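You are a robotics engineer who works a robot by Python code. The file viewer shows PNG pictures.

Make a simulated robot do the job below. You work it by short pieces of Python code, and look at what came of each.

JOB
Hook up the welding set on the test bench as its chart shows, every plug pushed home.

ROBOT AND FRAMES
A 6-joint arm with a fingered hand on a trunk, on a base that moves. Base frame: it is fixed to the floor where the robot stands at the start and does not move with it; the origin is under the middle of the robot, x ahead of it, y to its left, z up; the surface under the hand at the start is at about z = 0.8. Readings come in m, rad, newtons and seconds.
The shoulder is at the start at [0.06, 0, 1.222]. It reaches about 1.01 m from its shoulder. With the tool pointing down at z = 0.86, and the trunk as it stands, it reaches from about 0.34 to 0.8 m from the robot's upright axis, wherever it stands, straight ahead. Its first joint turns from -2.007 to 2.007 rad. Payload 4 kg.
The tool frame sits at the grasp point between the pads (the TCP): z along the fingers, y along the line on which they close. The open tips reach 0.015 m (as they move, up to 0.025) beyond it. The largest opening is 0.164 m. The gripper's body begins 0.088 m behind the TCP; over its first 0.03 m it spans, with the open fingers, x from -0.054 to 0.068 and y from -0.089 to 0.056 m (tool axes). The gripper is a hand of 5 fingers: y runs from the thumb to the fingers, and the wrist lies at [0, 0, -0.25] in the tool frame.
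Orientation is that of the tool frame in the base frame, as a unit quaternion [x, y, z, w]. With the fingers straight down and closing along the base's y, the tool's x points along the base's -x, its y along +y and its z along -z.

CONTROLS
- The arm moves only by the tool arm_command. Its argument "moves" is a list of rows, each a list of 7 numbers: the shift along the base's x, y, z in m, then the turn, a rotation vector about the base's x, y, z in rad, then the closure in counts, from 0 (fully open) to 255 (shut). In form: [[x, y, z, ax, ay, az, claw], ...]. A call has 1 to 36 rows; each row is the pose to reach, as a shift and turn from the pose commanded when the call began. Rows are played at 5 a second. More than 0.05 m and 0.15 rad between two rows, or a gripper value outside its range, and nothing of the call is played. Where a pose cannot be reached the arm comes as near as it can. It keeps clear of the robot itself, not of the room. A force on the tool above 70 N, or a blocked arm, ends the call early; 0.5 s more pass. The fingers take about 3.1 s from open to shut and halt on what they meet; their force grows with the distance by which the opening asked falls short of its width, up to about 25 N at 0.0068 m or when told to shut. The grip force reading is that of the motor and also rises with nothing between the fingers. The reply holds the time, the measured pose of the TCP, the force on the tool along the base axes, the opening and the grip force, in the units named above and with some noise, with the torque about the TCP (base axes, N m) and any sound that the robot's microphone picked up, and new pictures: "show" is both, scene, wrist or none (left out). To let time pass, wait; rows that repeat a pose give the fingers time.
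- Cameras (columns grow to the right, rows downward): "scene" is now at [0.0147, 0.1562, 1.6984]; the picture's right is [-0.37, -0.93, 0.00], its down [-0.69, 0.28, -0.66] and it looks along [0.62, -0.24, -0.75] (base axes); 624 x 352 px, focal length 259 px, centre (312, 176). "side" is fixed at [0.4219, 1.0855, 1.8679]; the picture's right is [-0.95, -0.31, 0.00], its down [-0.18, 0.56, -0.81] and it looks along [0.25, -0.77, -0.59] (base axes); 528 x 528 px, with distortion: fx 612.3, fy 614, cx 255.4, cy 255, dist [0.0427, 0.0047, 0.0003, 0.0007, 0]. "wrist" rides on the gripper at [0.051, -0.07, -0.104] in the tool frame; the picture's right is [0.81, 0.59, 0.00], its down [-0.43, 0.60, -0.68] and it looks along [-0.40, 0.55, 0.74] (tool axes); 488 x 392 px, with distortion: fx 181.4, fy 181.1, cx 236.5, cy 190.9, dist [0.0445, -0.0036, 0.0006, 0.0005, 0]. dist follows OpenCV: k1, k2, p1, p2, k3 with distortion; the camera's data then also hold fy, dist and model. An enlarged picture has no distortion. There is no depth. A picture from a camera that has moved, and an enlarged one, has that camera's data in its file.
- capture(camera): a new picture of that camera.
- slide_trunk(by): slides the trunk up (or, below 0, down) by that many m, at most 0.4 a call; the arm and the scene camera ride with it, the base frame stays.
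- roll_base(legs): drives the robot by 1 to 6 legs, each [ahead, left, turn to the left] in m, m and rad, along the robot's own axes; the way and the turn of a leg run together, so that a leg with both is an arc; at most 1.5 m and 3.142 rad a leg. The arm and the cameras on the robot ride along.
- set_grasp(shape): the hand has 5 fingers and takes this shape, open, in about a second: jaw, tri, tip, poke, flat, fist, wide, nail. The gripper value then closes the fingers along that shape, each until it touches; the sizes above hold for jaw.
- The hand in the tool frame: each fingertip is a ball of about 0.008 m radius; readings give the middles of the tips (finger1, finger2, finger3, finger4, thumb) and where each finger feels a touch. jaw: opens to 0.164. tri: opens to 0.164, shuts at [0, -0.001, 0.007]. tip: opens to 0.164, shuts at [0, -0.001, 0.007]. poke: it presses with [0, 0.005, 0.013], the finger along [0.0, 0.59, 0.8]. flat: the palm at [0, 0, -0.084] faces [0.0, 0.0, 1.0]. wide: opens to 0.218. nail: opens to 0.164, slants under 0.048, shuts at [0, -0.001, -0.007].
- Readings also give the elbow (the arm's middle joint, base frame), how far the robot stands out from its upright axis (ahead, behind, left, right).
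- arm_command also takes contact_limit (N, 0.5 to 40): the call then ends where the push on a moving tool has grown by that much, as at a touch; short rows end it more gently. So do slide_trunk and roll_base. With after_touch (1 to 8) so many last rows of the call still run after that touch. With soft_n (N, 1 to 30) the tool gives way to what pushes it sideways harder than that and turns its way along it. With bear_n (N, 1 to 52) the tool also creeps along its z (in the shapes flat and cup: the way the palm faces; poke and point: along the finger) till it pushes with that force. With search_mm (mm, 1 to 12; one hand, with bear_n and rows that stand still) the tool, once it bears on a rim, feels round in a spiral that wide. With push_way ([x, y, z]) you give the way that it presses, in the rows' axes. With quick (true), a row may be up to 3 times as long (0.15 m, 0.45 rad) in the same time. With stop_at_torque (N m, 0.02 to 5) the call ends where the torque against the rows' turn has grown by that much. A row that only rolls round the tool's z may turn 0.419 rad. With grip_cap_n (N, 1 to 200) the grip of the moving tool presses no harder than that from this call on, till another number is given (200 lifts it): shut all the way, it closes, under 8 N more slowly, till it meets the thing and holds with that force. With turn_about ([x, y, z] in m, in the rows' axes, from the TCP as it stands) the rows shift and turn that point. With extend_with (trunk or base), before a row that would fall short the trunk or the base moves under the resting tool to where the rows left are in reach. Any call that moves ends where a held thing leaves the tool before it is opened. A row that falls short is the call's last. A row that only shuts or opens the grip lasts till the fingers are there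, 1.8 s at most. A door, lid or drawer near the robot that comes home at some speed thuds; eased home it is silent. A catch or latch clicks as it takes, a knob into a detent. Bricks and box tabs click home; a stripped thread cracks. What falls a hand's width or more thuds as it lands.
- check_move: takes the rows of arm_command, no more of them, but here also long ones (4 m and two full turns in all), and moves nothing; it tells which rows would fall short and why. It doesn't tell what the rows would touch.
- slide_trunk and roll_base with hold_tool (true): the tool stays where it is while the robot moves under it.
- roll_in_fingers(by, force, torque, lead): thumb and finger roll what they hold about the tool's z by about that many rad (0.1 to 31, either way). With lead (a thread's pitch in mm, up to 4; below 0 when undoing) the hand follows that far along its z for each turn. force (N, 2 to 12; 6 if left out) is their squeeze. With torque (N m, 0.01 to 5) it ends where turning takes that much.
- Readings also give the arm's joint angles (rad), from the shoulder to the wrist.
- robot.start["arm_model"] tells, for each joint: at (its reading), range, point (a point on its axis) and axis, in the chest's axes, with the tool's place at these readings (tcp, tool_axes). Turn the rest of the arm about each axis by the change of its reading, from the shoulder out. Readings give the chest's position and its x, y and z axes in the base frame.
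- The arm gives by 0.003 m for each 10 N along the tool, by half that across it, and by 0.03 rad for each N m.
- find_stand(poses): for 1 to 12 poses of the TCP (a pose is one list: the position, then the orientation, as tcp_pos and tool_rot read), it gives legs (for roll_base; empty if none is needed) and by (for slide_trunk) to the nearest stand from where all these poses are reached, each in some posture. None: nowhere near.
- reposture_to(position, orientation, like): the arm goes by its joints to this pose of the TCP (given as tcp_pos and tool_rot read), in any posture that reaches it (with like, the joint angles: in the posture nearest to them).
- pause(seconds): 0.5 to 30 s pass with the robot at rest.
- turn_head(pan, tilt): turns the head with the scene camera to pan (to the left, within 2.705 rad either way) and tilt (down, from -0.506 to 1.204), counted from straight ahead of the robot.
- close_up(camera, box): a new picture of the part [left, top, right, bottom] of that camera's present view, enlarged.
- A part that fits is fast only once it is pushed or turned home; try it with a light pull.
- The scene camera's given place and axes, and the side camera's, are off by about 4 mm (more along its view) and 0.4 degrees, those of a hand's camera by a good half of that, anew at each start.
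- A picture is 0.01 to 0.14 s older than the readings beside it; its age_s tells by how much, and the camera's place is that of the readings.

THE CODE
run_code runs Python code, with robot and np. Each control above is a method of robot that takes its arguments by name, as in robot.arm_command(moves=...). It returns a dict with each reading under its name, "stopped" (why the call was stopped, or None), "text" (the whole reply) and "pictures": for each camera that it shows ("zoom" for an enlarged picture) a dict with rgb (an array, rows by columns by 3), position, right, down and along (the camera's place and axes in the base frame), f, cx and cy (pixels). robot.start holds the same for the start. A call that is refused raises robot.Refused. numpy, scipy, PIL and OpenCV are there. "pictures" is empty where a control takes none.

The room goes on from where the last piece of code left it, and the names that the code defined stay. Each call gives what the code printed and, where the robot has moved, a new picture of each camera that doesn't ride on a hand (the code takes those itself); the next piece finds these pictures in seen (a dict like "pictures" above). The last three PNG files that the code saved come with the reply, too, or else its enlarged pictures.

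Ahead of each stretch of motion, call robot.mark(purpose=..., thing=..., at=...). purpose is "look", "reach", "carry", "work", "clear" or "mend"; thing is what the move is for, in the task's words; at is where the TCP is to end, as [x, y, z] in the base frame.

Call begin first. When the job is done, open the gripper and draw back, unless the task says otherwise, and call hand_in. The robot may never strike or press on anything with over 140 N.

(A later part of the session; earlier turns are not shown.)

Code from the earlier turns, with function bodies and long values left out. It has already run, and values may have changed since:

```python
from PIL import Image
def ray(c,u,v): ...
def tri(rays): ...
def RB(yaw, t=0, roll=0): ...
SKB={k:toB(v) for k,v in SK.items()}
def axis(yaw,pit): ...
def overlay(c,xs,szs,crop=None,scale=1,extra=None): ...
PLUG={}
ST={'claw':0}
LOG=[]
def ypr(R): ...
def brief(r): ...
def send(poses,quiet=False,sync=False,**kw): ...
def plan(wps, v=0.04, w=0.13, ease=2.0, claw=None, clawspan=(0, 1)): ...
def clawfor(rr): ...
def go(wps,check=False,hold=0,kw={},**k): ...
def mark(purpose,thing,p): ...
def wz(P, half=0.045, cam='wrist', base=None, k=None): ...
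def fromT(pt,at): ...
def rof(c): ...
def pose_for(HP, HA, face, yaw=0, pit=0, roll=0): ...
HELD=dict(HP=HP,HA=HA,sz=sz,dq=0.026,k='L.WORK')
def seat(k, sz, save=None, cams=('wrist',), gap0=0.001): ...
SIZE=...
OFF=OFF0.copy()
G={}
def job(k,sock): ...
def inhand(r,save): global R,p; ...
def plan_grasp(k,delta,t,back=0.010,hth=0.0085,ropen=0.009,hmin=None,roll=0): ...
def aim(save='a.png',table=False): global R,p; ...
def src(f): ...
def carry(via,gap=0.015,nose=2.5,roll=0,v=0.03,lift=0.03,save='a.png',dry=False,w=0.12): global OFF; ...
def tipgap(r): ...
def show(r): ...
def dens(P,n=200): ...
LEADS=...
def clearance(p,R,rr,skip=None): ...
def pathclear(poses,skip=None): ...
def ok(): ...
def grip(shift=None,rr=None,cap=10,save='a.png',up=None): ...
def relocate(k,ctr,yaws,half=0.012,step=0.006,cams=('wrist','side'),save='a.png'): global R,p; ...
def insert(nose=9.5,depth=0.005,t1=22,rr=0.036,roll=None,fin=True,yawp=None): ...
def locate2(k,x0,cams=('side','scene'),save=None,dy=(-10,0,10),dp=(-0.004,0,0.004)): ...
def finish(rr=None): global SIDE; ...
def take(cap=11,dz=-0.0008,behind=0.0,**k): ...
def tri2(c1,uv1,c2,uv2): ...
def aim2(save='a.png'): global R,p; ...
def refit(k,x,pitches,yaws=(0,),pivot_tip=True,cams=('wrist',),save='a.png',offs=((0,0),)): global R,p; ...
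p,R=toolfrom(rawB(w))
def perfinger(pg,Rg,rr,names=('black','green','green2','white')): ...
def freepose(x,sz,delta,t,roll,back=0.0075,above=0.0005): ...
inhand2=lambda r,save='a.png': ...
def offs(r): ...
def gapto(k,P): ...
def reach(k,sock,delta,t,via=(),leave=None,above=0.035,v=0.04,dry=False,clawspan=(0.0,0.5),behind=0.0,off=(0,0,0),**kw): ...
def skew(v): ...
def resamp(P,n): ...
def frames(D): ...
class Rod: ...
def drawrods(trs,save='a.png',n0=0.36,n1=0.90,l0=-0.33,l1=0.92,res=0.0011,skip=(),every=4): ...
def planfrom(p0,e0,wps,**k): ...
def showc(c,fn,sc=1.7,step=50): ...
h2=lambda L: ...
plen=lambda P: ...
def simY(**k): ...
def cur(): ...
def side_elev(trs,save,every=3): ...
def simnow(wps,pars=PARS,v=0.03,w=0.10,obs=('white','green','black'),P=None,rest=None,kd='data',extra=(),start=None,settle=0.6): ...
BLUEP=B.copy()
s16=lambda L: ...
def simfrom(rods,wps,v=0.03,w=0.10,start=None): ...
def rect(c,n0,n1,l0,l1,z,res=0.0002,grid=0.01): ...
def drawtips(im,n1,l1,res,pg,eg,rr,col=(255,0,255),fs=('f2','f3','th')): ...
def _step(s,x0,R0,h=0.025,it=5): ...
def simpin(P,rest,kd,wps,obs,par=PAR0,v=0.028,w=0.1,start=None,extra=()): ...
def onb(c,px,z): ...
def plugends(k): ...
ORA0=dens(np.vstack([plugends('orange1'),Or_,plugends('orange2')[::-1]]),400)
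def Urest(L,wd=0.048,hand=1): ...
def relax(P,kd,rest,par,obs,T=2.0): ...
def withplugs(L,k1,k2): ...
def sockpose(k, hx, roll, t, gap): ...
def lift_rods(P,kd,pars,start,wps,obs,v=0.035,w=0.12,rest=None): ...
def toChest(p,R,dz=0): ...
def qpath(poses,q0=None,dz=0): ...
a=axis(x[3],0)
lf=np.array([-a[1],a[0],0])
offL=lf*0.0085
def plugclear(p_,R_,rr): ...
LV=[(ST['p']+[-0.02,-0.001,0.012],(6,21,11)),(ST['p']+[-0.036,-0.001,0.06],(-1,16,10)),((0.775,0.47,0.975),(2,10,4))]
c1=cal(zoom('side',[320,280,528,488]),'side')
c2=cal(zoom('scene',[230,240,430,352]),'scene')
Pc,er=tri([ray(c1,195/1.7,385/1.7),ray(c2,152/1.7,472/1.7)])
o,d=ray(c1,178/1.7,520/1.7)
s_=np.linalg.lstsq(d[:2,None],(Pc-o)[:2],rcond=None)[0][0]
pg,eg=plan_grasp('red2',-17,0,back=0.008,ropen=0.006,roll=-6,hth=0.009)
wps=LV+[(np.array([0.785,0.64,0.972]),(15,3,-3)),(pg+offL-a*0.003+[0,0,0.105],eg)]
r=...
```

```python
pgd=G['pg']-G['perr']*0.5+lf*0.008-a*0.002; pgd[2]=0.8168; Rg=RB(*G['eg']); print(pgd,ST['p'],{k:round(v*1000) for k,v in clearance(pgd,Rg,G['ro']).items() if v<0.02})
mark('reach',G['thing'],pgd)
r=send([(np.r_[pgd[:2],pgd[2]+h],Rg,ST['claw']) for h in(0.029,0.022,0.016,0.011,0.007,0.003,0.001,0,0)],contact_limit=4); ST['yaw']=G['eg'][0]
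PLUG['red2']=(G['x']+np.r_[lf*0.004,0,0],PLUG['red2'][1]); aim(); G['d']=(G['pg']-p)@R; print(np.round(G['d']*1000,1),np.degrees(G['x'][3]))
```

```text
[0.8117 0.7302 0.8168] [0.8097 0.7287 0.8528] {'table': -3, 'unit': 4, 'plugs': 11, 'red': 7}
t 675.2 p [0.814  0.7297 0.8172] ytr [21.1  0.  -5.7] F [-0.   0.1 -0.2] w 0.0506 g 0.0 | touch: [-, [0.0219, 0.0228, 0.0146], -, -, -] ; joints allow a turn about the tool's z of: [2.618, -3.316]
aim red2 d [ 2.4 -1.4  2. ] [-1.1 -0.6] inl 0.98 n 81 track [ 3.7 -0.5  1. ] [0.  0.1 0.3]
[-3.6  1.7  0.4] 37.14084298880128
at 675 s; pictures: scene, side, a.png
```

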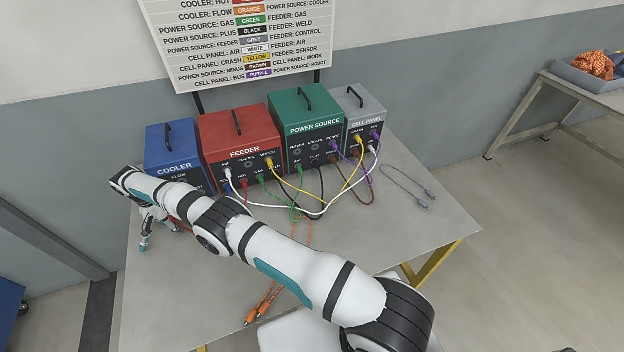

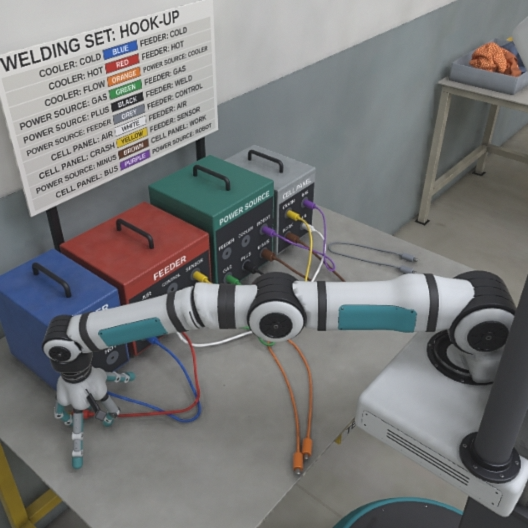

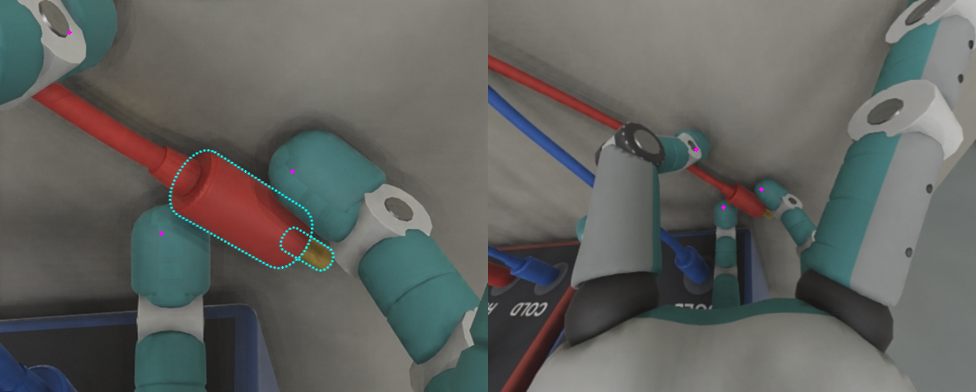

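```python
r=grip(shift=a*0.0015+lf*0.001,cap=11,rr=0.022); print(offs(r))
```

```text
675.9 g 3.1 w 0.0347 gap 31.6 [[112.6, -36.9, -11.2], [15.5, 20.8, 6.7], [-16.1, 20.4, 7.1], [-0.4, -25.2, 6.3]] [0, 1, 1, 0, 0] [ 0.7 -0.7  0.9]
   676.8 g 11.0 w 0.0323 gap 30.6 [[100.6, -33.2, -1.4], [14.3, 14.3, 4.6], [-16.3, 15.0, 4.9], [-0.1, -15.8, 2.1]] [1, 1, 1, 0, 0] [-0.4 -1.2  1.4]
cap 13
   677.5 g 0.0 w 0.029 gap 31.4 [[106.1, -34.8, -5.9], [16.1, 15.6, 6.8], [-15.3, 16.8, 7.1], [0.2, -22.1, 7.2]] [0, 1, 1, 0, 0] [-1.3  0.6  1.6]
   678.2 g 0.1 w 0.0285 gap 30.4 [[113.2, -36.7, -11.1], [15.3, 18.7, 7.2], [-15.1, 19.7, 7.8], [0.2, -22.1, 7.2]] [0, 1, 1, 0, 0] [-1.5 -0.3  3.1]
   678.7 g 0.1 w 0.0287 gap 30.6 [[111.1, -35.5, -9.0], [15.3, 18.7, 7.2], [-15.3, 19.4, 6.8], [0.2, -22.1, 7.2]] [0, 1, 1, 0, 0] [-0.3 -0.   2.4]
   679.2 g 0.1 w 0.0291 gap 30.6 [[111.1, -35.5, -9.0], [15.3, 18.7, 7.2], [-15.3, 19.4, 6.8], [0.2, -22.1, 7.2]] [0, 1, 1, 0, 0] [ 1.  -0.6  3.1]
hand [ 4.4 42.5  7.1] [0.21  0.978 0.018] | inl 0.98 n 54 | yaw/pit [33.2 -2.1]
dq 24.0 Q [-0.7 19.   6.7]
axis below tips -0.3 tips from rear [14.1  8.3]
[2.4 2. ]
at 679 s; pictures: scene, side, a.png
```

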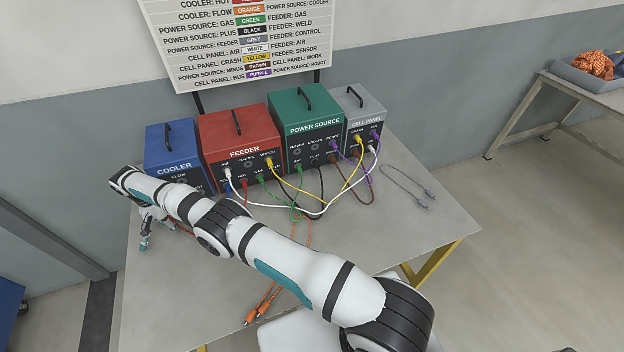

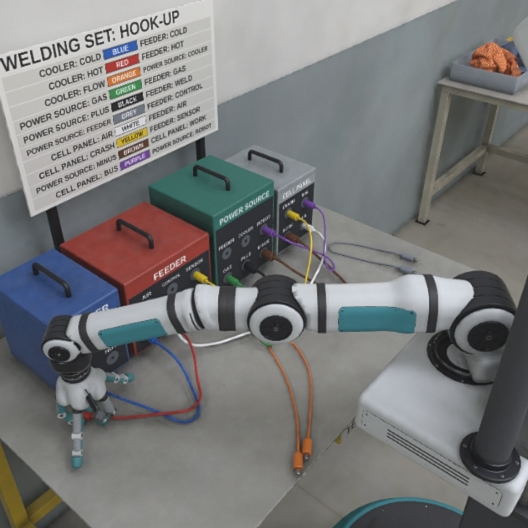

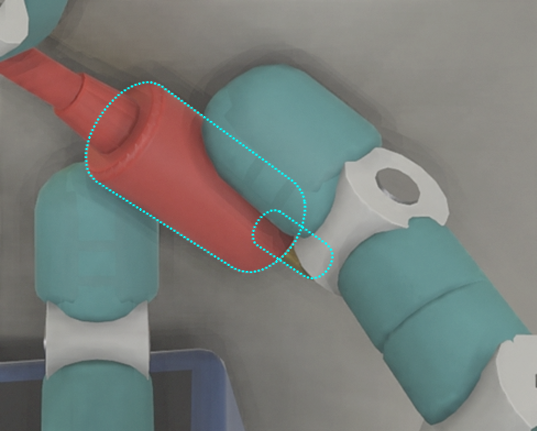

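```python
LEADS['white']=np.vstack([dens([(0.849,.494,.937),(0.83,.493,.932),(0.812,.49,.912),(0.80,.485,.88),(0.79,.47,.852),(0.772,.44,.84),(0.745,.385,.84),(0.715,.315,.838),(0.67,.25,.83),(0.66,.215,.83),(0.69,.16,.835)],90),LEADS['white'][LEADS['white'][:,1]<0.11]])
P0=ST['p'].copy()
VIA=[(P0+[-0.008,0.003,0.025],(21,1,-6)),((0.795,0.712,0.895),(12,6,-6)),((0.80,0.635,0.90),(-7,10,-6))]
carry(VIA,nose=10,gap=0.012,v=0.02,w=0.09,lift=0,roll=-6,dry=True)
pp,ee=pose_for(HELD['HP'],HELD['HA'],SKB['C.HOT']-[0.026,0,0.002],yaw=0,pit=10,roll=-6)
poses,_=plan([(np.array(a_,float),e) for a_,e in VIA]+[(pp,ee)],v=0.02,w=0.09)
for p_,R_,c_ in poses: print(p_.round(3),round(ypr(R_)[0]),round(clearance(p_,R_,0.024)['unit']*1000),plugclear(p_,R_,0.024),perfinger(p_,R_,0.024,('white','blue')),'pin',(p_+R_@(HELD['HP']+HELD['HA']*0.014)).round(3))
```

```text
14 end [0.8163 0.6163 0.8526] [-13.5  12.7  -6. ] {'table': (30, 10), 'unit': (15, 10), 'plugs': (22, 0), 'blue': (22, 10), 'red': (23, 10)}
[0.811 0.733 0.821] 21 10 {} {} pin [0.861 0.759 0.813]
[0.806 0.735 0.834] 21 15 {} {} pin [0.856 0.761 0.827]
[0.802 0.734 0.852] 20 20 {} {} pin [0.852 0.76  0.846]
[0.799 0.729 0.87 ] 18 25 {} {} pin [0.85  0.753 0.865]
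[0.796 0.721 0.887] 15 30 {} {} pin [0.849 0.743 0.883]
[0.795 0.708 0.896] 11 34 {} {} pin [0.849 0.726 0.894]
[0.796 0.69  0.898] 6 36 {} {} pin [0.851 0.704 0.897]
[0.796 0.672 0.899] 2 37 {} {} pin [0.853 0.681 0.899]
[0.798 0.653 0.9  ] -2 36 {} {} pin [0.855 0.658 0.9  ]
[0.8   0.635 0.9  ] -7 32 {} {} pin [0.857 0.636 0.902]
[0.805 0.624 0.888] -10 26 {} {} pin [0.862 0.622 0.891]
[0.811 0.619 0.871] -12 20 {} {} pin [0.867 0.615 0.874]
[0.815 0.617 0.857] -13 16 {} {} pin [0.871 0.612 0.862]
[0.816 0.617 0.853] -13 15 {} {} pin [0.873 0.611 0.857]
at 679 s; pictures: scene, side
```

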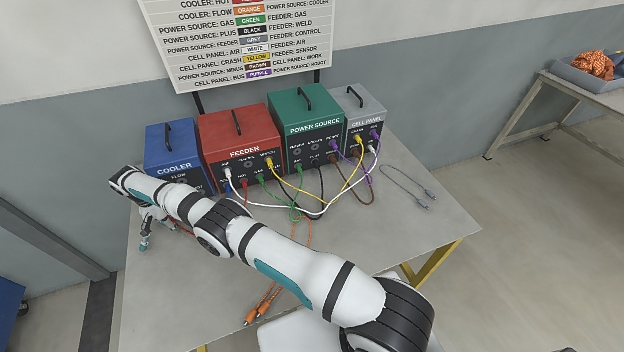

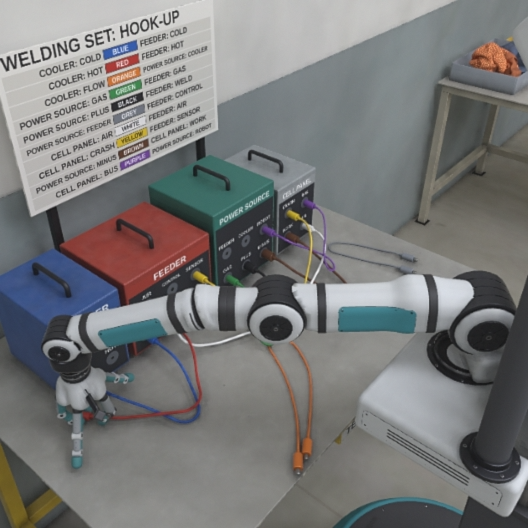

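```python
mark('carry',G['thing'],G['dest'])
r=send([(P0+[-0.001,0.0005,0.004],ST['R'],ST['claw']),(P0+[-0.003,0.001,0.009],ST['R'],ST['claw'])],grip_cap_n=200); print(offs(r),r['fingertips'][1:3]); G['delta']=-12; inhand(r,'a.png')
```

```text
t 680.1 p [0.8101 0.7307 0.8266] ytr [21.1  0.  -5.7] F [ 0.3 -0.1  0.1] w 0.029 g 0.1 | touch: [-, [0.0094, 0.0199, 0.008], [-0.0089, 0.0166, 0.0085], -, -] ; joints allow a turn about the tool's z of: [2.618, -3.316]
[0.8 1.9] [[0.0153, 0.0187, 0.0072], [-0.0139, 0.0186, 0.0066]]
hand [ 4.2 42.4  7.1] [ 0.2    0.98  -0.009] | inl 0.98 n 57 | yaw/pit [32.7 -0.6]
dq 24.3 Q [-0.7 18.6  7.3]
at 680 s; pictures: scene, side, a.png
```

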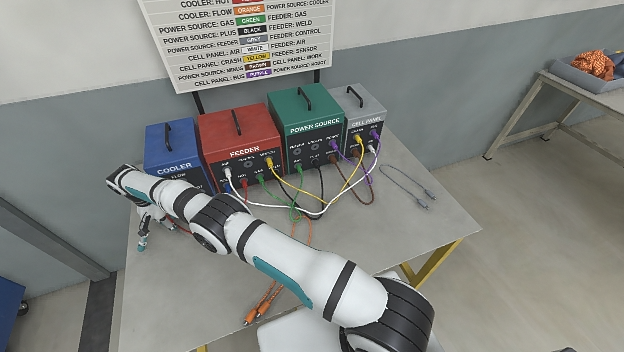

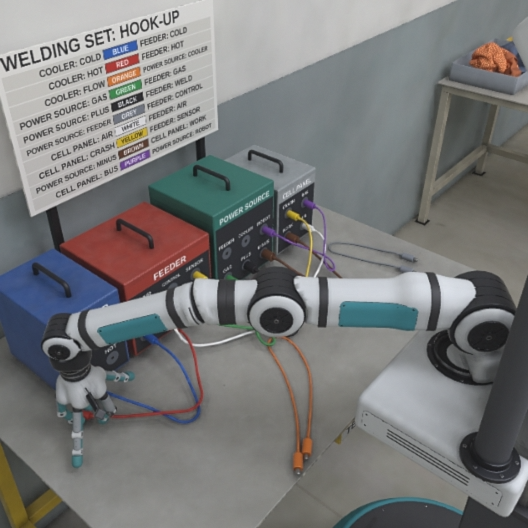

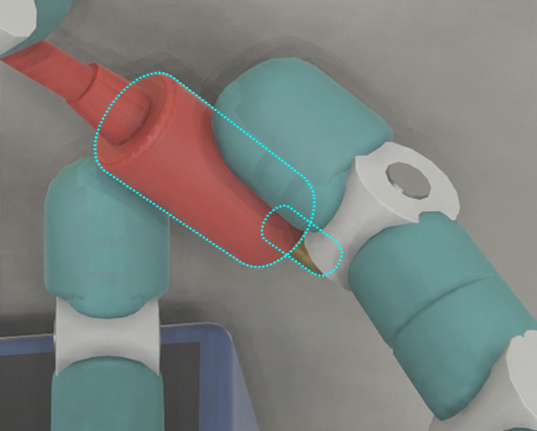

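```python
for i in range(2):
    r=robot.pause(seconds=1.5); LOG.append(r); print(r['time'],offs(r) if 'touch' in r else None,tipgap(r)); inhand(r,'a.png')
```

```text
681.6 [1.2 0.9] 27.703068422108046
hand [ 4.5 41.5  6.2] [ 0.224  0.974 -0.045] | inl 0.95 n 56 | yaw/pit [34.3  1.3]
dq 24.3 Q [-0.9 17.8  7.3]
683.1 [0.7 1.2] 27.703068422108046
hand [ 3.7 42.1  7.2] [0.188 0.982 0.001] | inl 0.98 n 56 | yaw/pit [32.  -1.1]
dq 24.8 Q [-0.9 17.8  7.2]
at 683 s; pictures: scene, side, a.png
```

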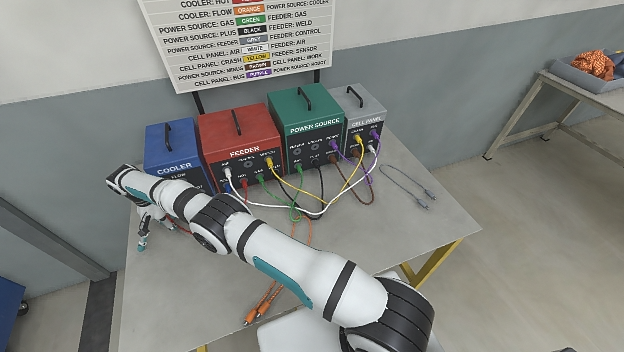

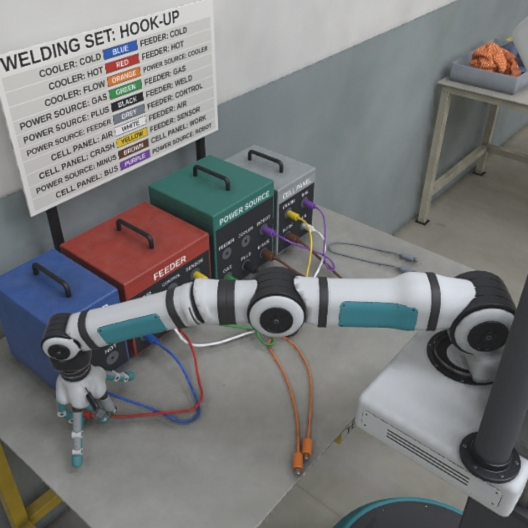

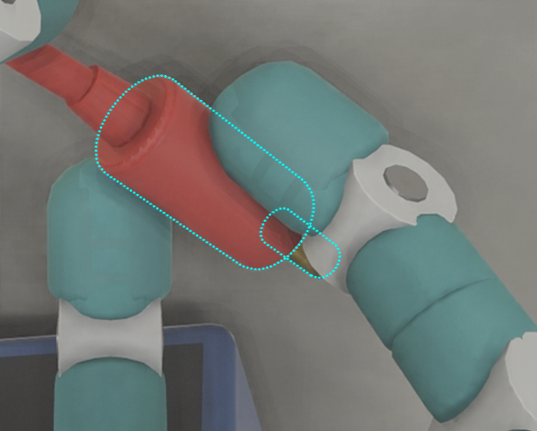

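```python
r=carry(VIA,nose=10,gap=0.010,v=0.02,w=0.09,lift=0,roll=-6,save='c.png'); print(offs(r))
SIDE=robot.capture(camera='side')['pictures']['side']; c1=wz(SKB['C.HOT']-[0.025,0,0],0.05,'side',base=SIDE); x=fromT(HELD['HP'],HELD['HA']); x[:3]+=OFF
Image.fromarray(overlay(c1,[x],[HELD['sz']],scale=1.3)).save('a.png')
```

```text
13 end [0.8186 0.616  0.8536] [-12.1  11.5  -6. ] {'table': (31, 9), 'unit': (13, 9), 'plugs': (23, 0), 'white': (39, 9), 'blue': (23, 9), 'red': (25, 9)}
t 686.9 p [0.8199 0.6153 0.855 ] ytr [-11.8  11.6  -6.2] F [-0.4 -1.  -1. ] w 0.0282 g 0.1 | touch: [-, [0.009, 0.0192, 0.007], [-0.0096, 0.0172, 0.008], -, -] ; joints allow a turn about the tool's z of: [1.92, -3.84]
[[0.0138, 0.018, 0.0068], [-0.0139, 0.0176, 0.0067]]
hand [ 3.4 42.4  7.1] [ 0.186  0.982 -0.03 ] | inl 0.96 n 54 | yaw/pit [ 0.4 11.7]
OFF [ 1.2 -0.9 -0.2] sd [0.1 0.2 0.1] {'C.HOT': (28, 0.03), 'F.HOT': (42, 0.05)}
   -> tip-S [-7.8 -1.   1.8]
dq 25.0
[0.2 1.3]
at 687 s; pictures: scene, side, c.png, a.png
```

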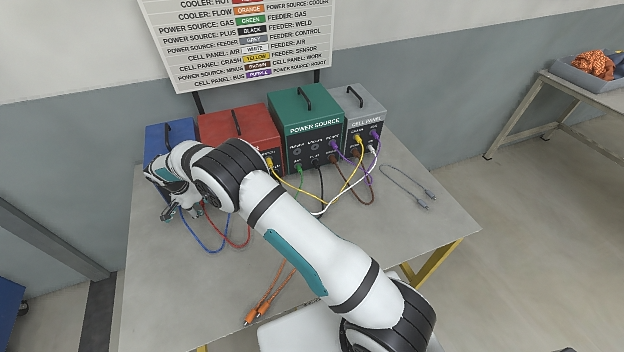

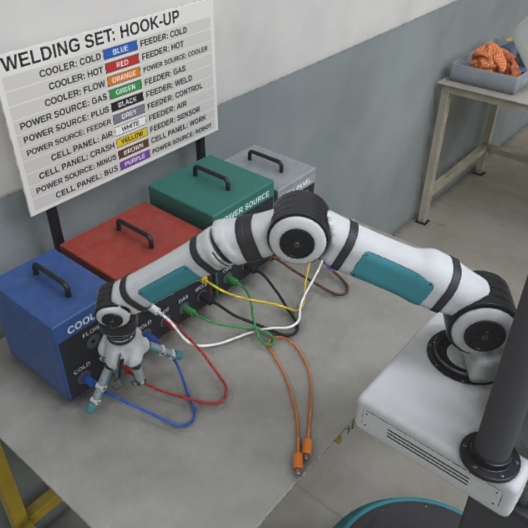

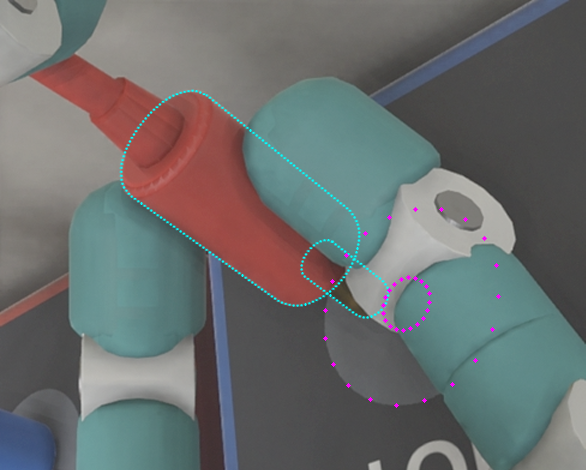

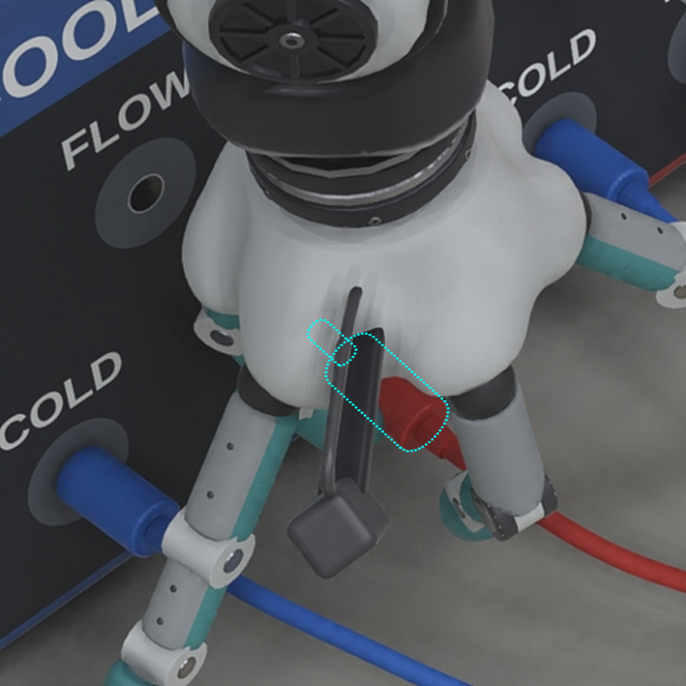

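```python
insert(nose=9.5,depth=0.006,t1=22,roll=-6)
```

```text
t 687.7 p [0.8261 0.6165 0.8546] ytr [-11.8   9.6  -5.8] F [ 0.8 -0.6 -0.2] w 0.0282 g 0.0 | touch: [-, [0.0092, 0.0189, 0.0076], [-0.0088, 0.0172, 0.0076], -, -] ; joints allow a turn about the tool's z of: [2.094, -3.84]
hand [ 3.2 42.3  7.1] [ 0.172  0.985 -0.017] | inl 0.98 n 54 | yaw/pit [-0.7  9.3]
OFF [-0.4  0.5 -0.6] sd [0.1 0.2 0.1] {'C.HOT': (30, 0.05), 'F.COLD': (67, 0.08), 'F.HOT': (46, 0.09)}
   -> tip-S [-2.5 -0.3  0.2]
knuckle room 3.9
t 689.1 p [0.8335 0.6162 0.8539] ytr [-11.6   9.5  -6.1] F [-5.1 -0.4  0.8] w 0.0291 g 0.0 | touch: [-, [0.0089, 0.0179, 0.0069], [-0.0093, 0.0166, 0.0076], -, -] ; joints allow a turn about the tool's z of: [2.094, -3.84]
[[0.0127, 0.0169, 0.0062], [-0.0139, 0.0176, 0.0067]]
OFF [-0.9 -1.   0.5] sd [0.1 0.2 0.1] {'C.HOT': (31, 0.06), 'F.COLD': (66, 0.09), 'F.HOT': (39, 0.09)}
hand [ 2.8 42.   6.9] [ 0.18   0.983 -0.036] | inl 0.98 n 49 | face gap 10.4, axis at panel [-0.5 -0.9] yaw/pit [ 0.1 10.2]
t 690.9 p [0.8375 0.6162 0.8582] ytr [-11.4  22.2  -6.1] F [-2.9  0.8 -2.7] w 0.0296 g 0.1 | touch: [-, [0.0072, 0.0177, 0.0072], [-0.0095, 0.0176, 0.0077], -, -] ; joints allow a turn about the tool's z of: [1.745, -4.014]
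[[0.0127, 0.0169, 0.0062], [-0.0131, 0.0173, 0.006]]
   moment at socket [0.03 0.   0.02]
OFF [-0.  -1.   0.6] sd [0.1 0.2 0.1] {'C.HOT': (21, 0.04), 'F.AIR': (40, 0.12), 'F.COLD': (52, 0.07), 'F.HOT': (25, 0.11)}
hand [ 3.9 37.4 14.5] [0.185 0.921 0.341] | inl 1.00 n 42 | face gap 7.6, axis at panel [0.9 0.5] yaw/pit [-0.6  0.7]
t 692.7 p [0.8449 0.6163 0.8565] ytr [-11.1  22.8  -6.3] F [-17.4   2.    0. ] w 0.0283 g 0.0 | touch: [-, [0.0082, 0.0166, 0.0058], [-0.0092, 0.0155, 0.0062], -, -] ; joints allow a turn about the tool's z of: [1.92, -4.014] ; heard: snap
[[0.0136, 0.015, 0.0059], [-0.0126, 0.017, 0.0055]]
   moment at socket [-0.09 -0.34  0.28]
OFF [ 0.2 -1.1  1. ] sd [0.1 0.1 0.1] {'C.COLD': (16, 0.06), 'C.HOT': (23, 0.09), 'F.AIR': (39, 0.06), 'F.COLD': (66, 0.06)}
hand [ 3.5 35.1 13.6] [0.189 0.923 0.334] | inl 1.00 n 40 | face gap 1.7, axis at panel [0.6 0.3] yaw/pit [0.2 1.6]
STOP: end
at 693 s; pictures: scene, side, c.png
```

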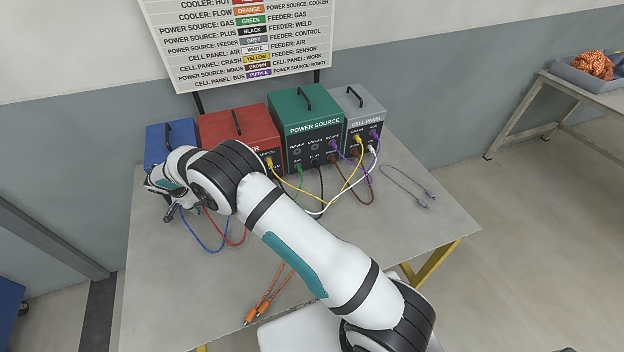

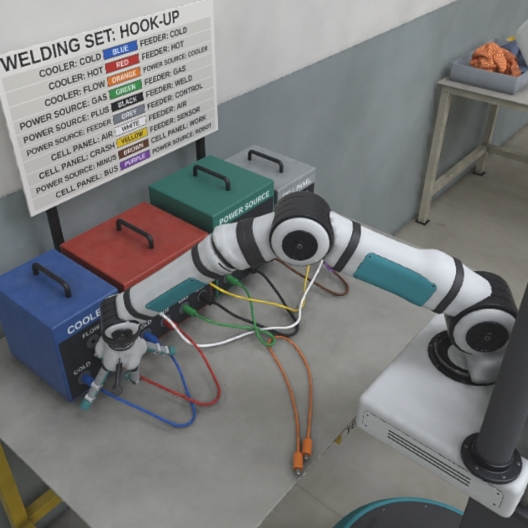

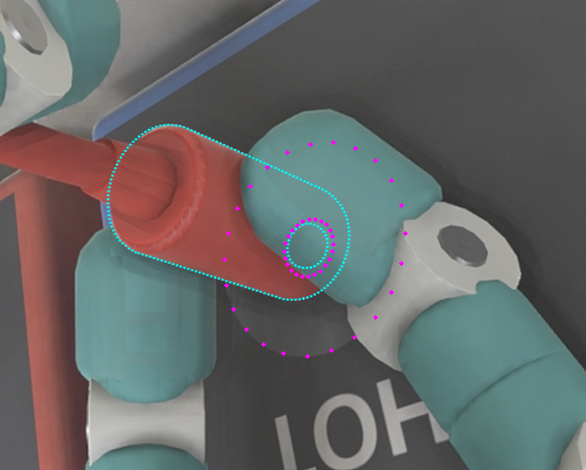

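```python
finish()
for cams in(('side',),('scene',)):
    try: seat('C.HOT',SIZE['hose'],None,cams=cams)
    except Exception as ex: print(cams,ex)
```

```text
t 695.0 p [0.8327 0.6178 0.8556] ytr [-10.9  22.4  -5.9] F [-1.   3.5 -1.1] w 0.0534 g 0.0 | mean force: [-2.28, 5.71, -3.23] ; touch: [-, [0.0099, 0.0368, 0.0163], [-0.0086, 0.0305, 0.0122], -, -] ; joints allow a turn about the tool's z of: [1.745, -4.189]
[[0.0147, 0.0344, 0.0069], [-0.0136, 0.0314, 0.0074]]
695.5 [[0.0147, 0.0344, 0.0069], [-0.0156, 0.0264, 0.0059]] [-2.2  4.3 -0.9] True False
696.0 [[0.0161, 0.0322, 0.0064], [-0.0214, 0.0277, 0.0062]] [-0.   2.2  0.6] True False
696.5 [[0.0175, 0.0291, 0.0062], [-0.021, 0.0292, 0.0068]] [0.5 0.1 0.6] False False
OFF [ 0.4 -0.9 -0.2] sd [0.1 0.2 0.1] {'C.HOT': (29, 0.16), 'F.AIR': (39, 0.07), 'F.COLD': (66, 0.06), 'F.HOT': (41, 0.14)}
C.HOT face-S [-0.8  0.2  0.2] [1.4 0.3] inl 1.00 n 64
16 ['L.WORK', 'P.MINUS', 'F.COLD', 'C.COLD', 'L.AIR', 'F.AIR', 'P.ROBOT', 'L.BUS', 'F.WELD', 'P.PLUS', 'F.GAS', 'P.GAS', 'F.SENSOR', 'L.CRASH', 'F.HOT', 'C.HOT']
C.HOT face-S [-2.6 -0.8  0.3] [-0.8  0.5] inl 0.79 n 19
C.HOT face-S [-5.5 -0.1  0. ] [-0.4 -0.6] inl 0.80 n 44
at 697 s; pictures: scene, side, b.png, a.png
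```

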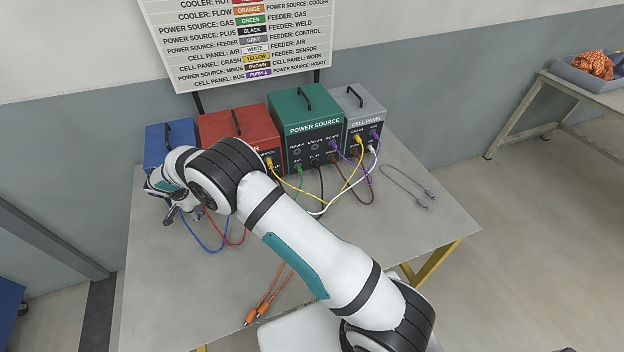

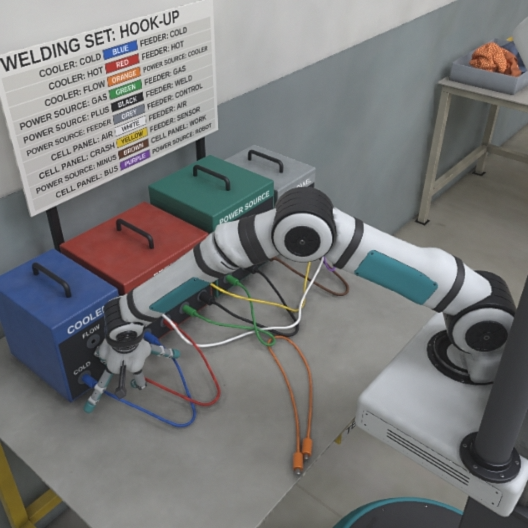

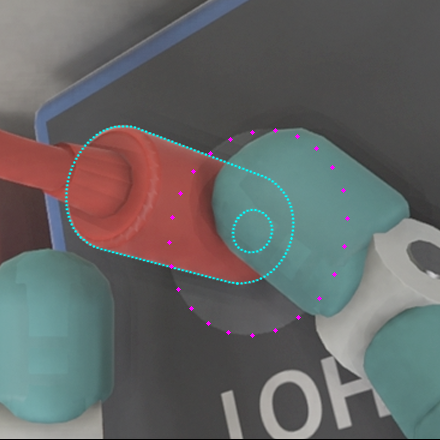

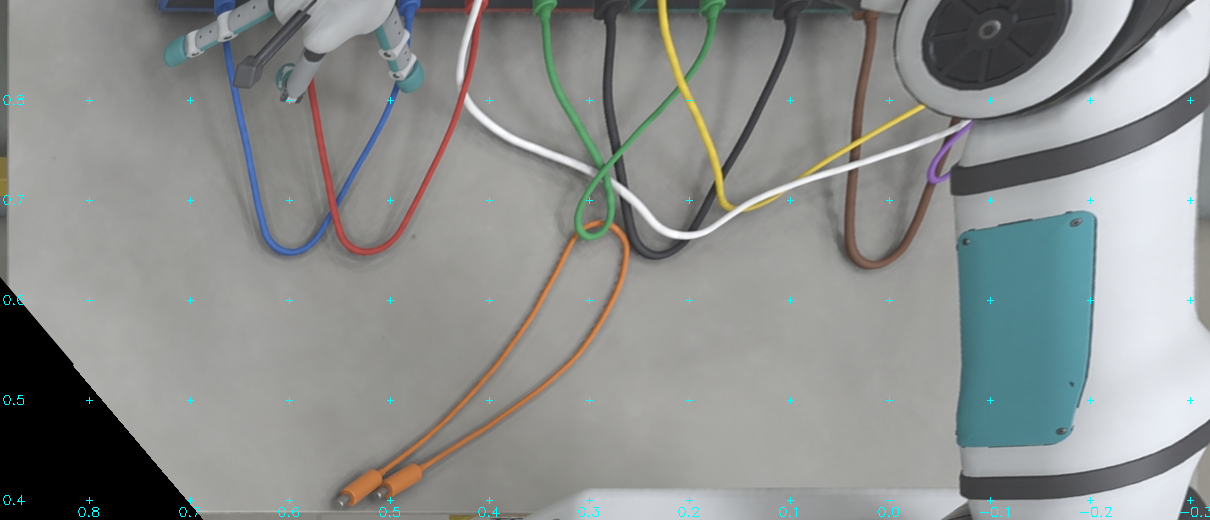

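```python
LEADS['red']=dens([(0.849,.448,.857),(0.81,.452,.857),(0.76,.462,.847),(0.70,.485,.825),(0.655,.505,.81),(0.647,.53,.808),(0.67,.555,.817),(0.72,.575,.83),(0.78,.598,.848),(0.82,.61,.856),(0.849,.612,.857)],120)
LEADS['blue']=BLUEP.copy()
PDATA=[dict(Lg=0.13,mp=0.65,mu=0.22,tau=0.15,n=32),dict(Lg=0.145,mp=0.75,mu=0.17,tau=0.15,n=32),dict(Lg=0.125,mp=0.6,mu=0.3,tau=0.15,n=32)]
OR=Urest(plen(ORA0),hand=1)
pgO,egO=plan_grasp('orange1',11,0,back=0.008,ropen=0.007)
def simfree(P,rest,kd,pars,start,wps,obs,v=0.03,w=0.11,extra=()):
    path=planfrom(start[0],start[1],[(np.array(a_,float),e) for a_,e in wps],v=v,w=w); trs=[]; rods=[]
    for k in pars:
        rod=Rod(P,kd,rest=rest,**k); rod.setobs(obs,extra); rod.ko=1500; tr=rod.run(path,None,None,settle=1.0); trs.append(tr); rods.append(rod); X=tr[-1]; d=X[-1]-X[-2]
        print('   end',np.round(X[-1],3),'yaw %.0f'%np.degrees(np.arctan2(d[1],d[0])),'bight',np.round(X[len(X)//2],2),'nmin %.3f'%tr[:,-1,0].min())
    return trs,path,rods
ALLO=('white','green','black','blue','yellow','brown','red','purple')
ENDP=[((0.775,0.15,0.975),(12,14,0)),((0.818,0.142,0.93),(11,12,0))]
E1=[(pgO+[0.012,-0.014,0.03],(137,0,0)),((0.52,0.40,0.99),(125,12,0)),((0.63,0.28,1.13),(80,25,0)),((0.72,0.18,1.08),(35,22,0))]+ENDP
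E2=[(pgO+[0.012,-0.014,0.03],(137,0,0)),((0.52,0.38,0.93),(125,8,0)),((0.60,0.22,1.0),(90,15,0)),((0.70,0.14,1.0),(45,15,0))]+ENDP
for C,fn in((E1,'a.png'),(E2,'b.png')):
    print(fn); trs,path,_=simfree(ORA0,OR,'data',PDATA,(pgO,egO),C,ALLO); print(len(path)); drawrods(trs,fn,l0=-0.1,skip=('orange',),every=3)
```

```text
grasp [0.4336 0.5084 0.8173] [137.3   0.    0. ] h 8.5 rc 27.3 thumb at -10.8
a.png
   end [0.391 0.471 0.812] yaw 133 bight [0.67 0.21 0.8 ] nmin 0.391
   end [0.431 0.476 0.812] yaw 116 bight [0.51 0.11 0.81] nmin 0.403
   end [0.388 0.477 0.812] yaw 131 bight [0.67 0.21 0.8 ] nmin 0.388
33
b.png
   end [0.483 0.407 0.812] yaw 131 bight [0.78 0.18 0.8 ] nmin 0.408
   end [0.541 0.307 0.812] yaw 116 bight [ 0.7  -0.04  0.8 ] nmin 0.406
   end [0.456 0.444 0.812] yaw 127 bight [0.73 0.2  0.8 ] nmin 0.408
31
at 697 s; pictures: a.png, b.png
```

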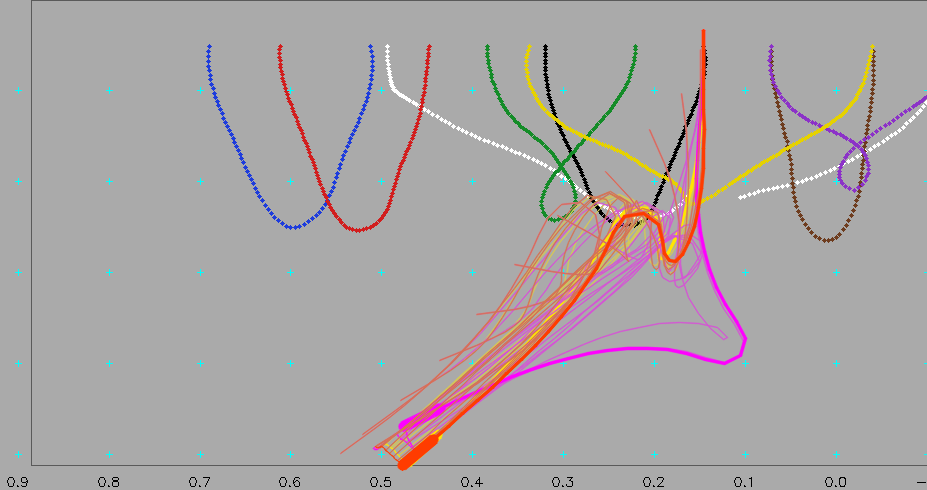

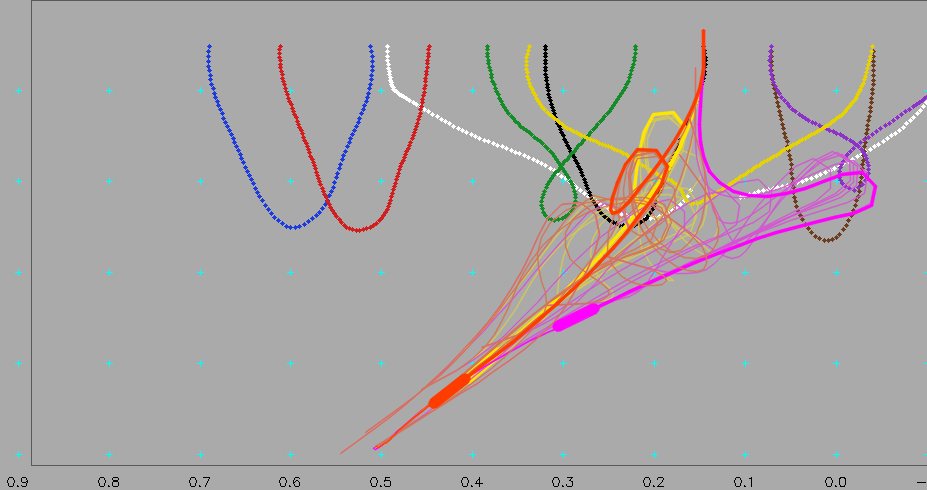

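```python
LEADS['white']=np.vstack([LEADS['white'][:90],dens([LEADS['white'][89],(0.705,0.125,0.838),LEADS['white'][92]],15),LEADS['white'][93:]])
E3=[(pgO+[0.006,-0.007,0.03],(137,0,0)),((0.49,0.45,1.0),(128,12,0)),((0.60,0.35,1.14),(95,25,0)),((0.70,0.26,1.27),(55,35,0)),((0.75,0.17,1.33),(25,40,0)),((0.75,0.14,1.12),(15,26,0))]+ENDP
E4=[(pgO+[0.006,-0.007,0.03],(137,0,0)),((0.49,0.45,1.0),(128,12,0)),((0.60,0.33,1.15),(90,25,0)),((0.70,0.18,1.24),(50,33,0)),((0.74,0.05,1.20),(25,32,0)),((0.75,0.08,1.06),(15,22,0))]+ENDP
for C,fn in((E3,'a.png'),(E4,'b.png')):
    print(fn); trs,path,_=simfree(ORA0,OR,'data',PDATA,(pgO,egO),C,ALLO,v=0.035,w=0.12); print(len(path)); drawrods(trs,fn,l0=-0.1,skip=('orange',),every=3)
    for i in range(0,len(path),3): print(i,np.round(path[i][0],2),*[np.round(tr[i,-1],3) for tr in trs],np.round(trs[0][i,17],2))
```

```text
a.png
   end [0.493 0.385 0.812] yaw 127 bight [0.67 0.05 0.8 ] nmin 0.391
   end [0.515 0.387 0.812] yaw 108 bight [0.55 0.02 0.82] nmin 0.392
   end [0.471 0.404 0.812] yaw 131 bight [0.67 0.09 0.8 ] nmin 0.392
38
0 [0.43 0.51 0.82] [0.409 0.507 0.812] [0.409 0.507 0.812] [0.409 0.507 0.812] [0.68 0.28 0.81]
3 [0.45 0.49 0.88] [0.408 0.508 0.812] [0.406 0.509 0.812] [0.409 0.507 0.812] [0.68 0.27 0.8 ]
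6 [0.48 0.46 0.98] [0.407 0.507 0.812] [0.404 0.508 0.812] [0.408 0.507 0.812] [0.68 0.26 0.8 ]
9 [0.53 0.42 1.05] [0.405 0.506 0.812] [0.402 0.508 0.812] [0.406 0.506 0.812] [0.68 0.26 0.81]
12 [0.58 0.36 1.12] [0.399 0.503 0.812] [0.395 0.503 0.812] [0.402 0.504 0.812] [0.68 0.25 0.82]
15 [0.64 0.32 1.19] [0.393 0.5   0.812] [0.393 0.5   0.811] [0.395 0.5   0.812] [0.66 0.23 0.87]
18 [0.69 0.28 1.25] [0.391 0.497 0.81 ] [0.393 0.497 0.809] [0.392 0.497 0.811] [0.66 0.24 0.92]
21 [0.73 0.22 1.3 ] [0.416 0.474 0.809] [0.444 0.449 0.809] [0.403 0.487 0.809] [0.66 0.22 0.97]
24 [0.75 0.16 1.32] [0.497 0.4   0.809] [0.502 0.395 0.809] [0.476 0.42  0.809] [0.72 0.14 0.99]
27 [0.75 0.15 1.22] [0.501 0.396 0.812] [0.504 0.392 0.811] [0.48  0.415 0.812] [0.73 0.09 0.89]
30 [0.75 0.14 1.11] [0.5   0.395 0.812] [0.504 0.391 0.812] [0.478 0.413 0.812] [0.71 0.07 0.82]
33 [0.76 0.15 1.01] [0.491 0.387 0.812] [0.496 0.383 0.812] [0.47  0.405 0.812] [0.7  0.07 0.8 ]
36 [0.81 0.14 0.94] [0.491 0.386 0.812] [0.496 0.381 0.812] [0.47  0.404 0.812] [0.69 0.06 0.8 ]
b.png
   end [0.471 0.371 0.812] yaw 127 bight [0.62 0.04 0.8 ] nmin 0.393
   end [0.488 0.352 0.812] yaw 122 bight [0.64 0.01 0.81] nmin 0.392
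   end [0.453 0.392 0.812] yaw 127 bight [0.63 0.07 0.8 ] nmin 0.394
35
0 [0.43 0.51 0.82] [0.409 0.507 0.812] [0.409 0.507 0.812] [0.409 0.507 0.812] [0.68 0.28 0.81]
3 [0.45 0.49 0.88] [0.408 0.508 0.812] [0.406 0.509 0.812] [0.409 0.507 0.812] [0.68 0.27 0.8 ]
6 [0.48 0.46 0.98] [0.407 0.507 0.812] [0.404 0.508 0.812] [0.408 0.507 0.812] [0.68 0.26 0.8 ]
9 [0.52 0.41 1.06] [0.404 0.506 0.812] [0.401 0.507 0.812] [0.406 0.506 0.812] [0.68 0.26 0.81]
12 [0.58 0.36 1.12] [0.397 0.502 0.812] [0.393 0.502 0.812] [0.4   0.503 0.812] [0.67 0.25 0.82]
15 [0.63 0.29 1.18] [0.393 0.501 0.812] [0.393 0.503 0.811] [0.395 0.501 0.812] [0.64 0.21 0.86]
18 [0.68 0.22 1.23] [0.393 0.499 0.811] [0.398 0.494 0.81 ] [0.394 0.499 0.811] [0.63 0.21 0.9 ]
21 [0.72 0.13 1.23] [0.432 0.451 0.811] [0.455 0.422 0.81 ] [0.416 0.471 0.811] [0.65 0.14 0.9 ]
24 [0.74 0.05 1.19] [0.482 0.383 0.812] [0.496 0.365 0.811] [0.465 0.405 0.812] [0.68 0.05 0.86]
27 [0.75 0.07 1.09] [0.476 0.378 0.812] [0.49  0.36  0.812] [0.459 0.399 0.812] [0.67 0.04 0.81]
30 [0.76 0.13 1.01] [0.469 0.373 0.812] [0.485 0.356 0.812] [0.453 0.394 0.812] [0.66 0.04 0.8 ]
33 [0.81 0.14 0.94] [0.469 0.372 0.812] [0.486 0.353 0.812] [0.453 0.393 0.812] [0.65 0.04 0.8 ]
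at 697 s; pictures: a.png, b.png
```

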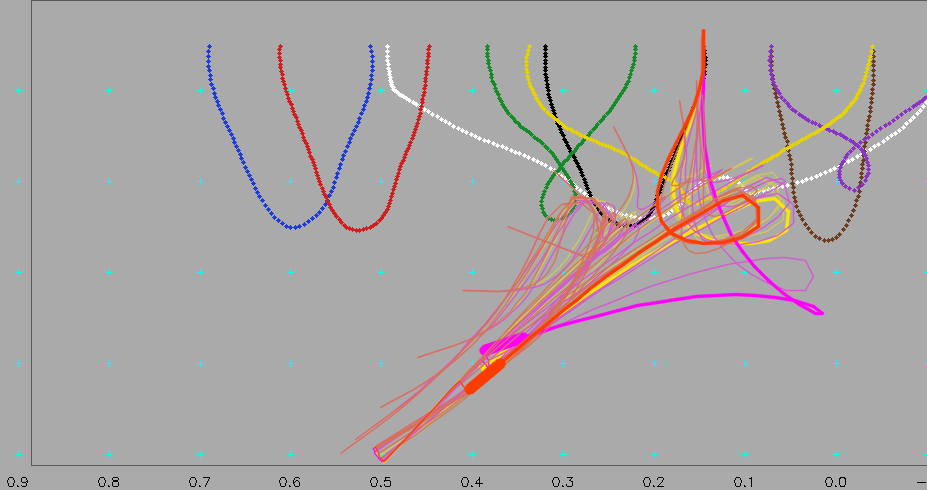

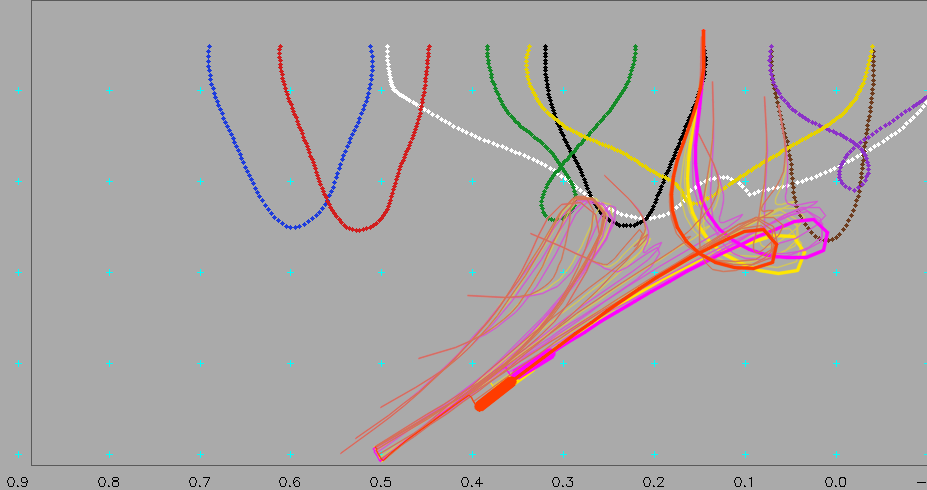

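```python
aO=axis(PLUG['orange1'][0][3],0); a2=axis(PLUG['orange2'][0][3],0)
PO=ORA0.copy(); wg=np.linspace(0,1,len(PO))[:,None]; PO+=np.clip((wg-0.55)/0.35,0,1)*(-a2*0.016)+np.sin(np.pi*np.clip((wg-0.55)/0.4,0,1))*np.array([-0.012,-0.014,0])
S0=[(pgO-aO*0.022+[0,0,0.003],(137,0,0)),((0.475,0.465,0.90),(133,4,0))]
E5=S0+[((0.55,0.39,1.08),(110,18,0)),((0.68,0.27,1.22),(55,30,0)),((0.76,0.10,1.22),(0,33,0)),((0.77,0.0,1.08),(-15,24,0)),((0.775,0.09,1.0),(0,16,0))]+ENDP[1:]
E6=S0+[((0.55,0.39,1.08),(110,18,0)),((0.68,0.30,1.22),(55,30,0)),((0.80,0.22,1.30),(10,36,0)),((0.80,0.17,1.12),(5,24,0)),((0.79,0.145,1.0),(10,16,0))]+ENDP[1:]
E7=S0+[((0.55,0.39,1.08),(110,18,0)),((0.62,0.22,1.20),(55,30,0)),((0.64,-0.02,1.12),(-10,28,0)),((0.68,-0.08,1.0),(-40,18,0)),((0.76,0.06,0.99),(-10,16,0))]+ENDP[1:]
for C,fn in((E5,'a.png'),(E6,'b.png'),(E7,'c.png')):
    print(fn); trs,path,_=simfree(PO,OR,'data',PDATA,(pgO,egO),C,ALLO,v=0.035,w=0.12); print(len(path)); drawrods(trs,fn,l0=-0.2,skip=('orange',),every=4)
```

```text
a.png
   end [0.476 0.384 0.812] yaw 127 bight [0.63 0.05 0.8 ] nmin 0.399
   end [0.498 0.365 0.812] yaw 121 bight [0.65 0.02 0.81] nmin 0.398
   end [0.458 0.4   0.812] yaw 129 bight [0.65 0.08 0.8 ] nmin 0.399
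40
b.png
   end [0.483 0.412 0.812] yaw 138 bight [0.74 0.14 0.8 ] nmin 0.397
   end [0.515 0.408 0.812] yaw 113 bight [0.58 0.05 0.81] nmin 0.397
   end [0.458 0.424 0.812] yaw 141 bight [0.75 0.18 0.8 ] nmin 0.397
39
c.png
   end [0.448 0.429 0.812] yaw 112 bight [0.53 0.06 0.8 ] nmin 0.402
   end [0.462 0.399 0.812] yaw 110 bight [0.54 0.02 0.8 ] nmin 0.400
   end [0.437 0.451 0.812] yaw 115 bight [0.52 0.08 0.8 ] nmin 0.402
43
at 697 s; pictures: a.png, b.png, c.png
```

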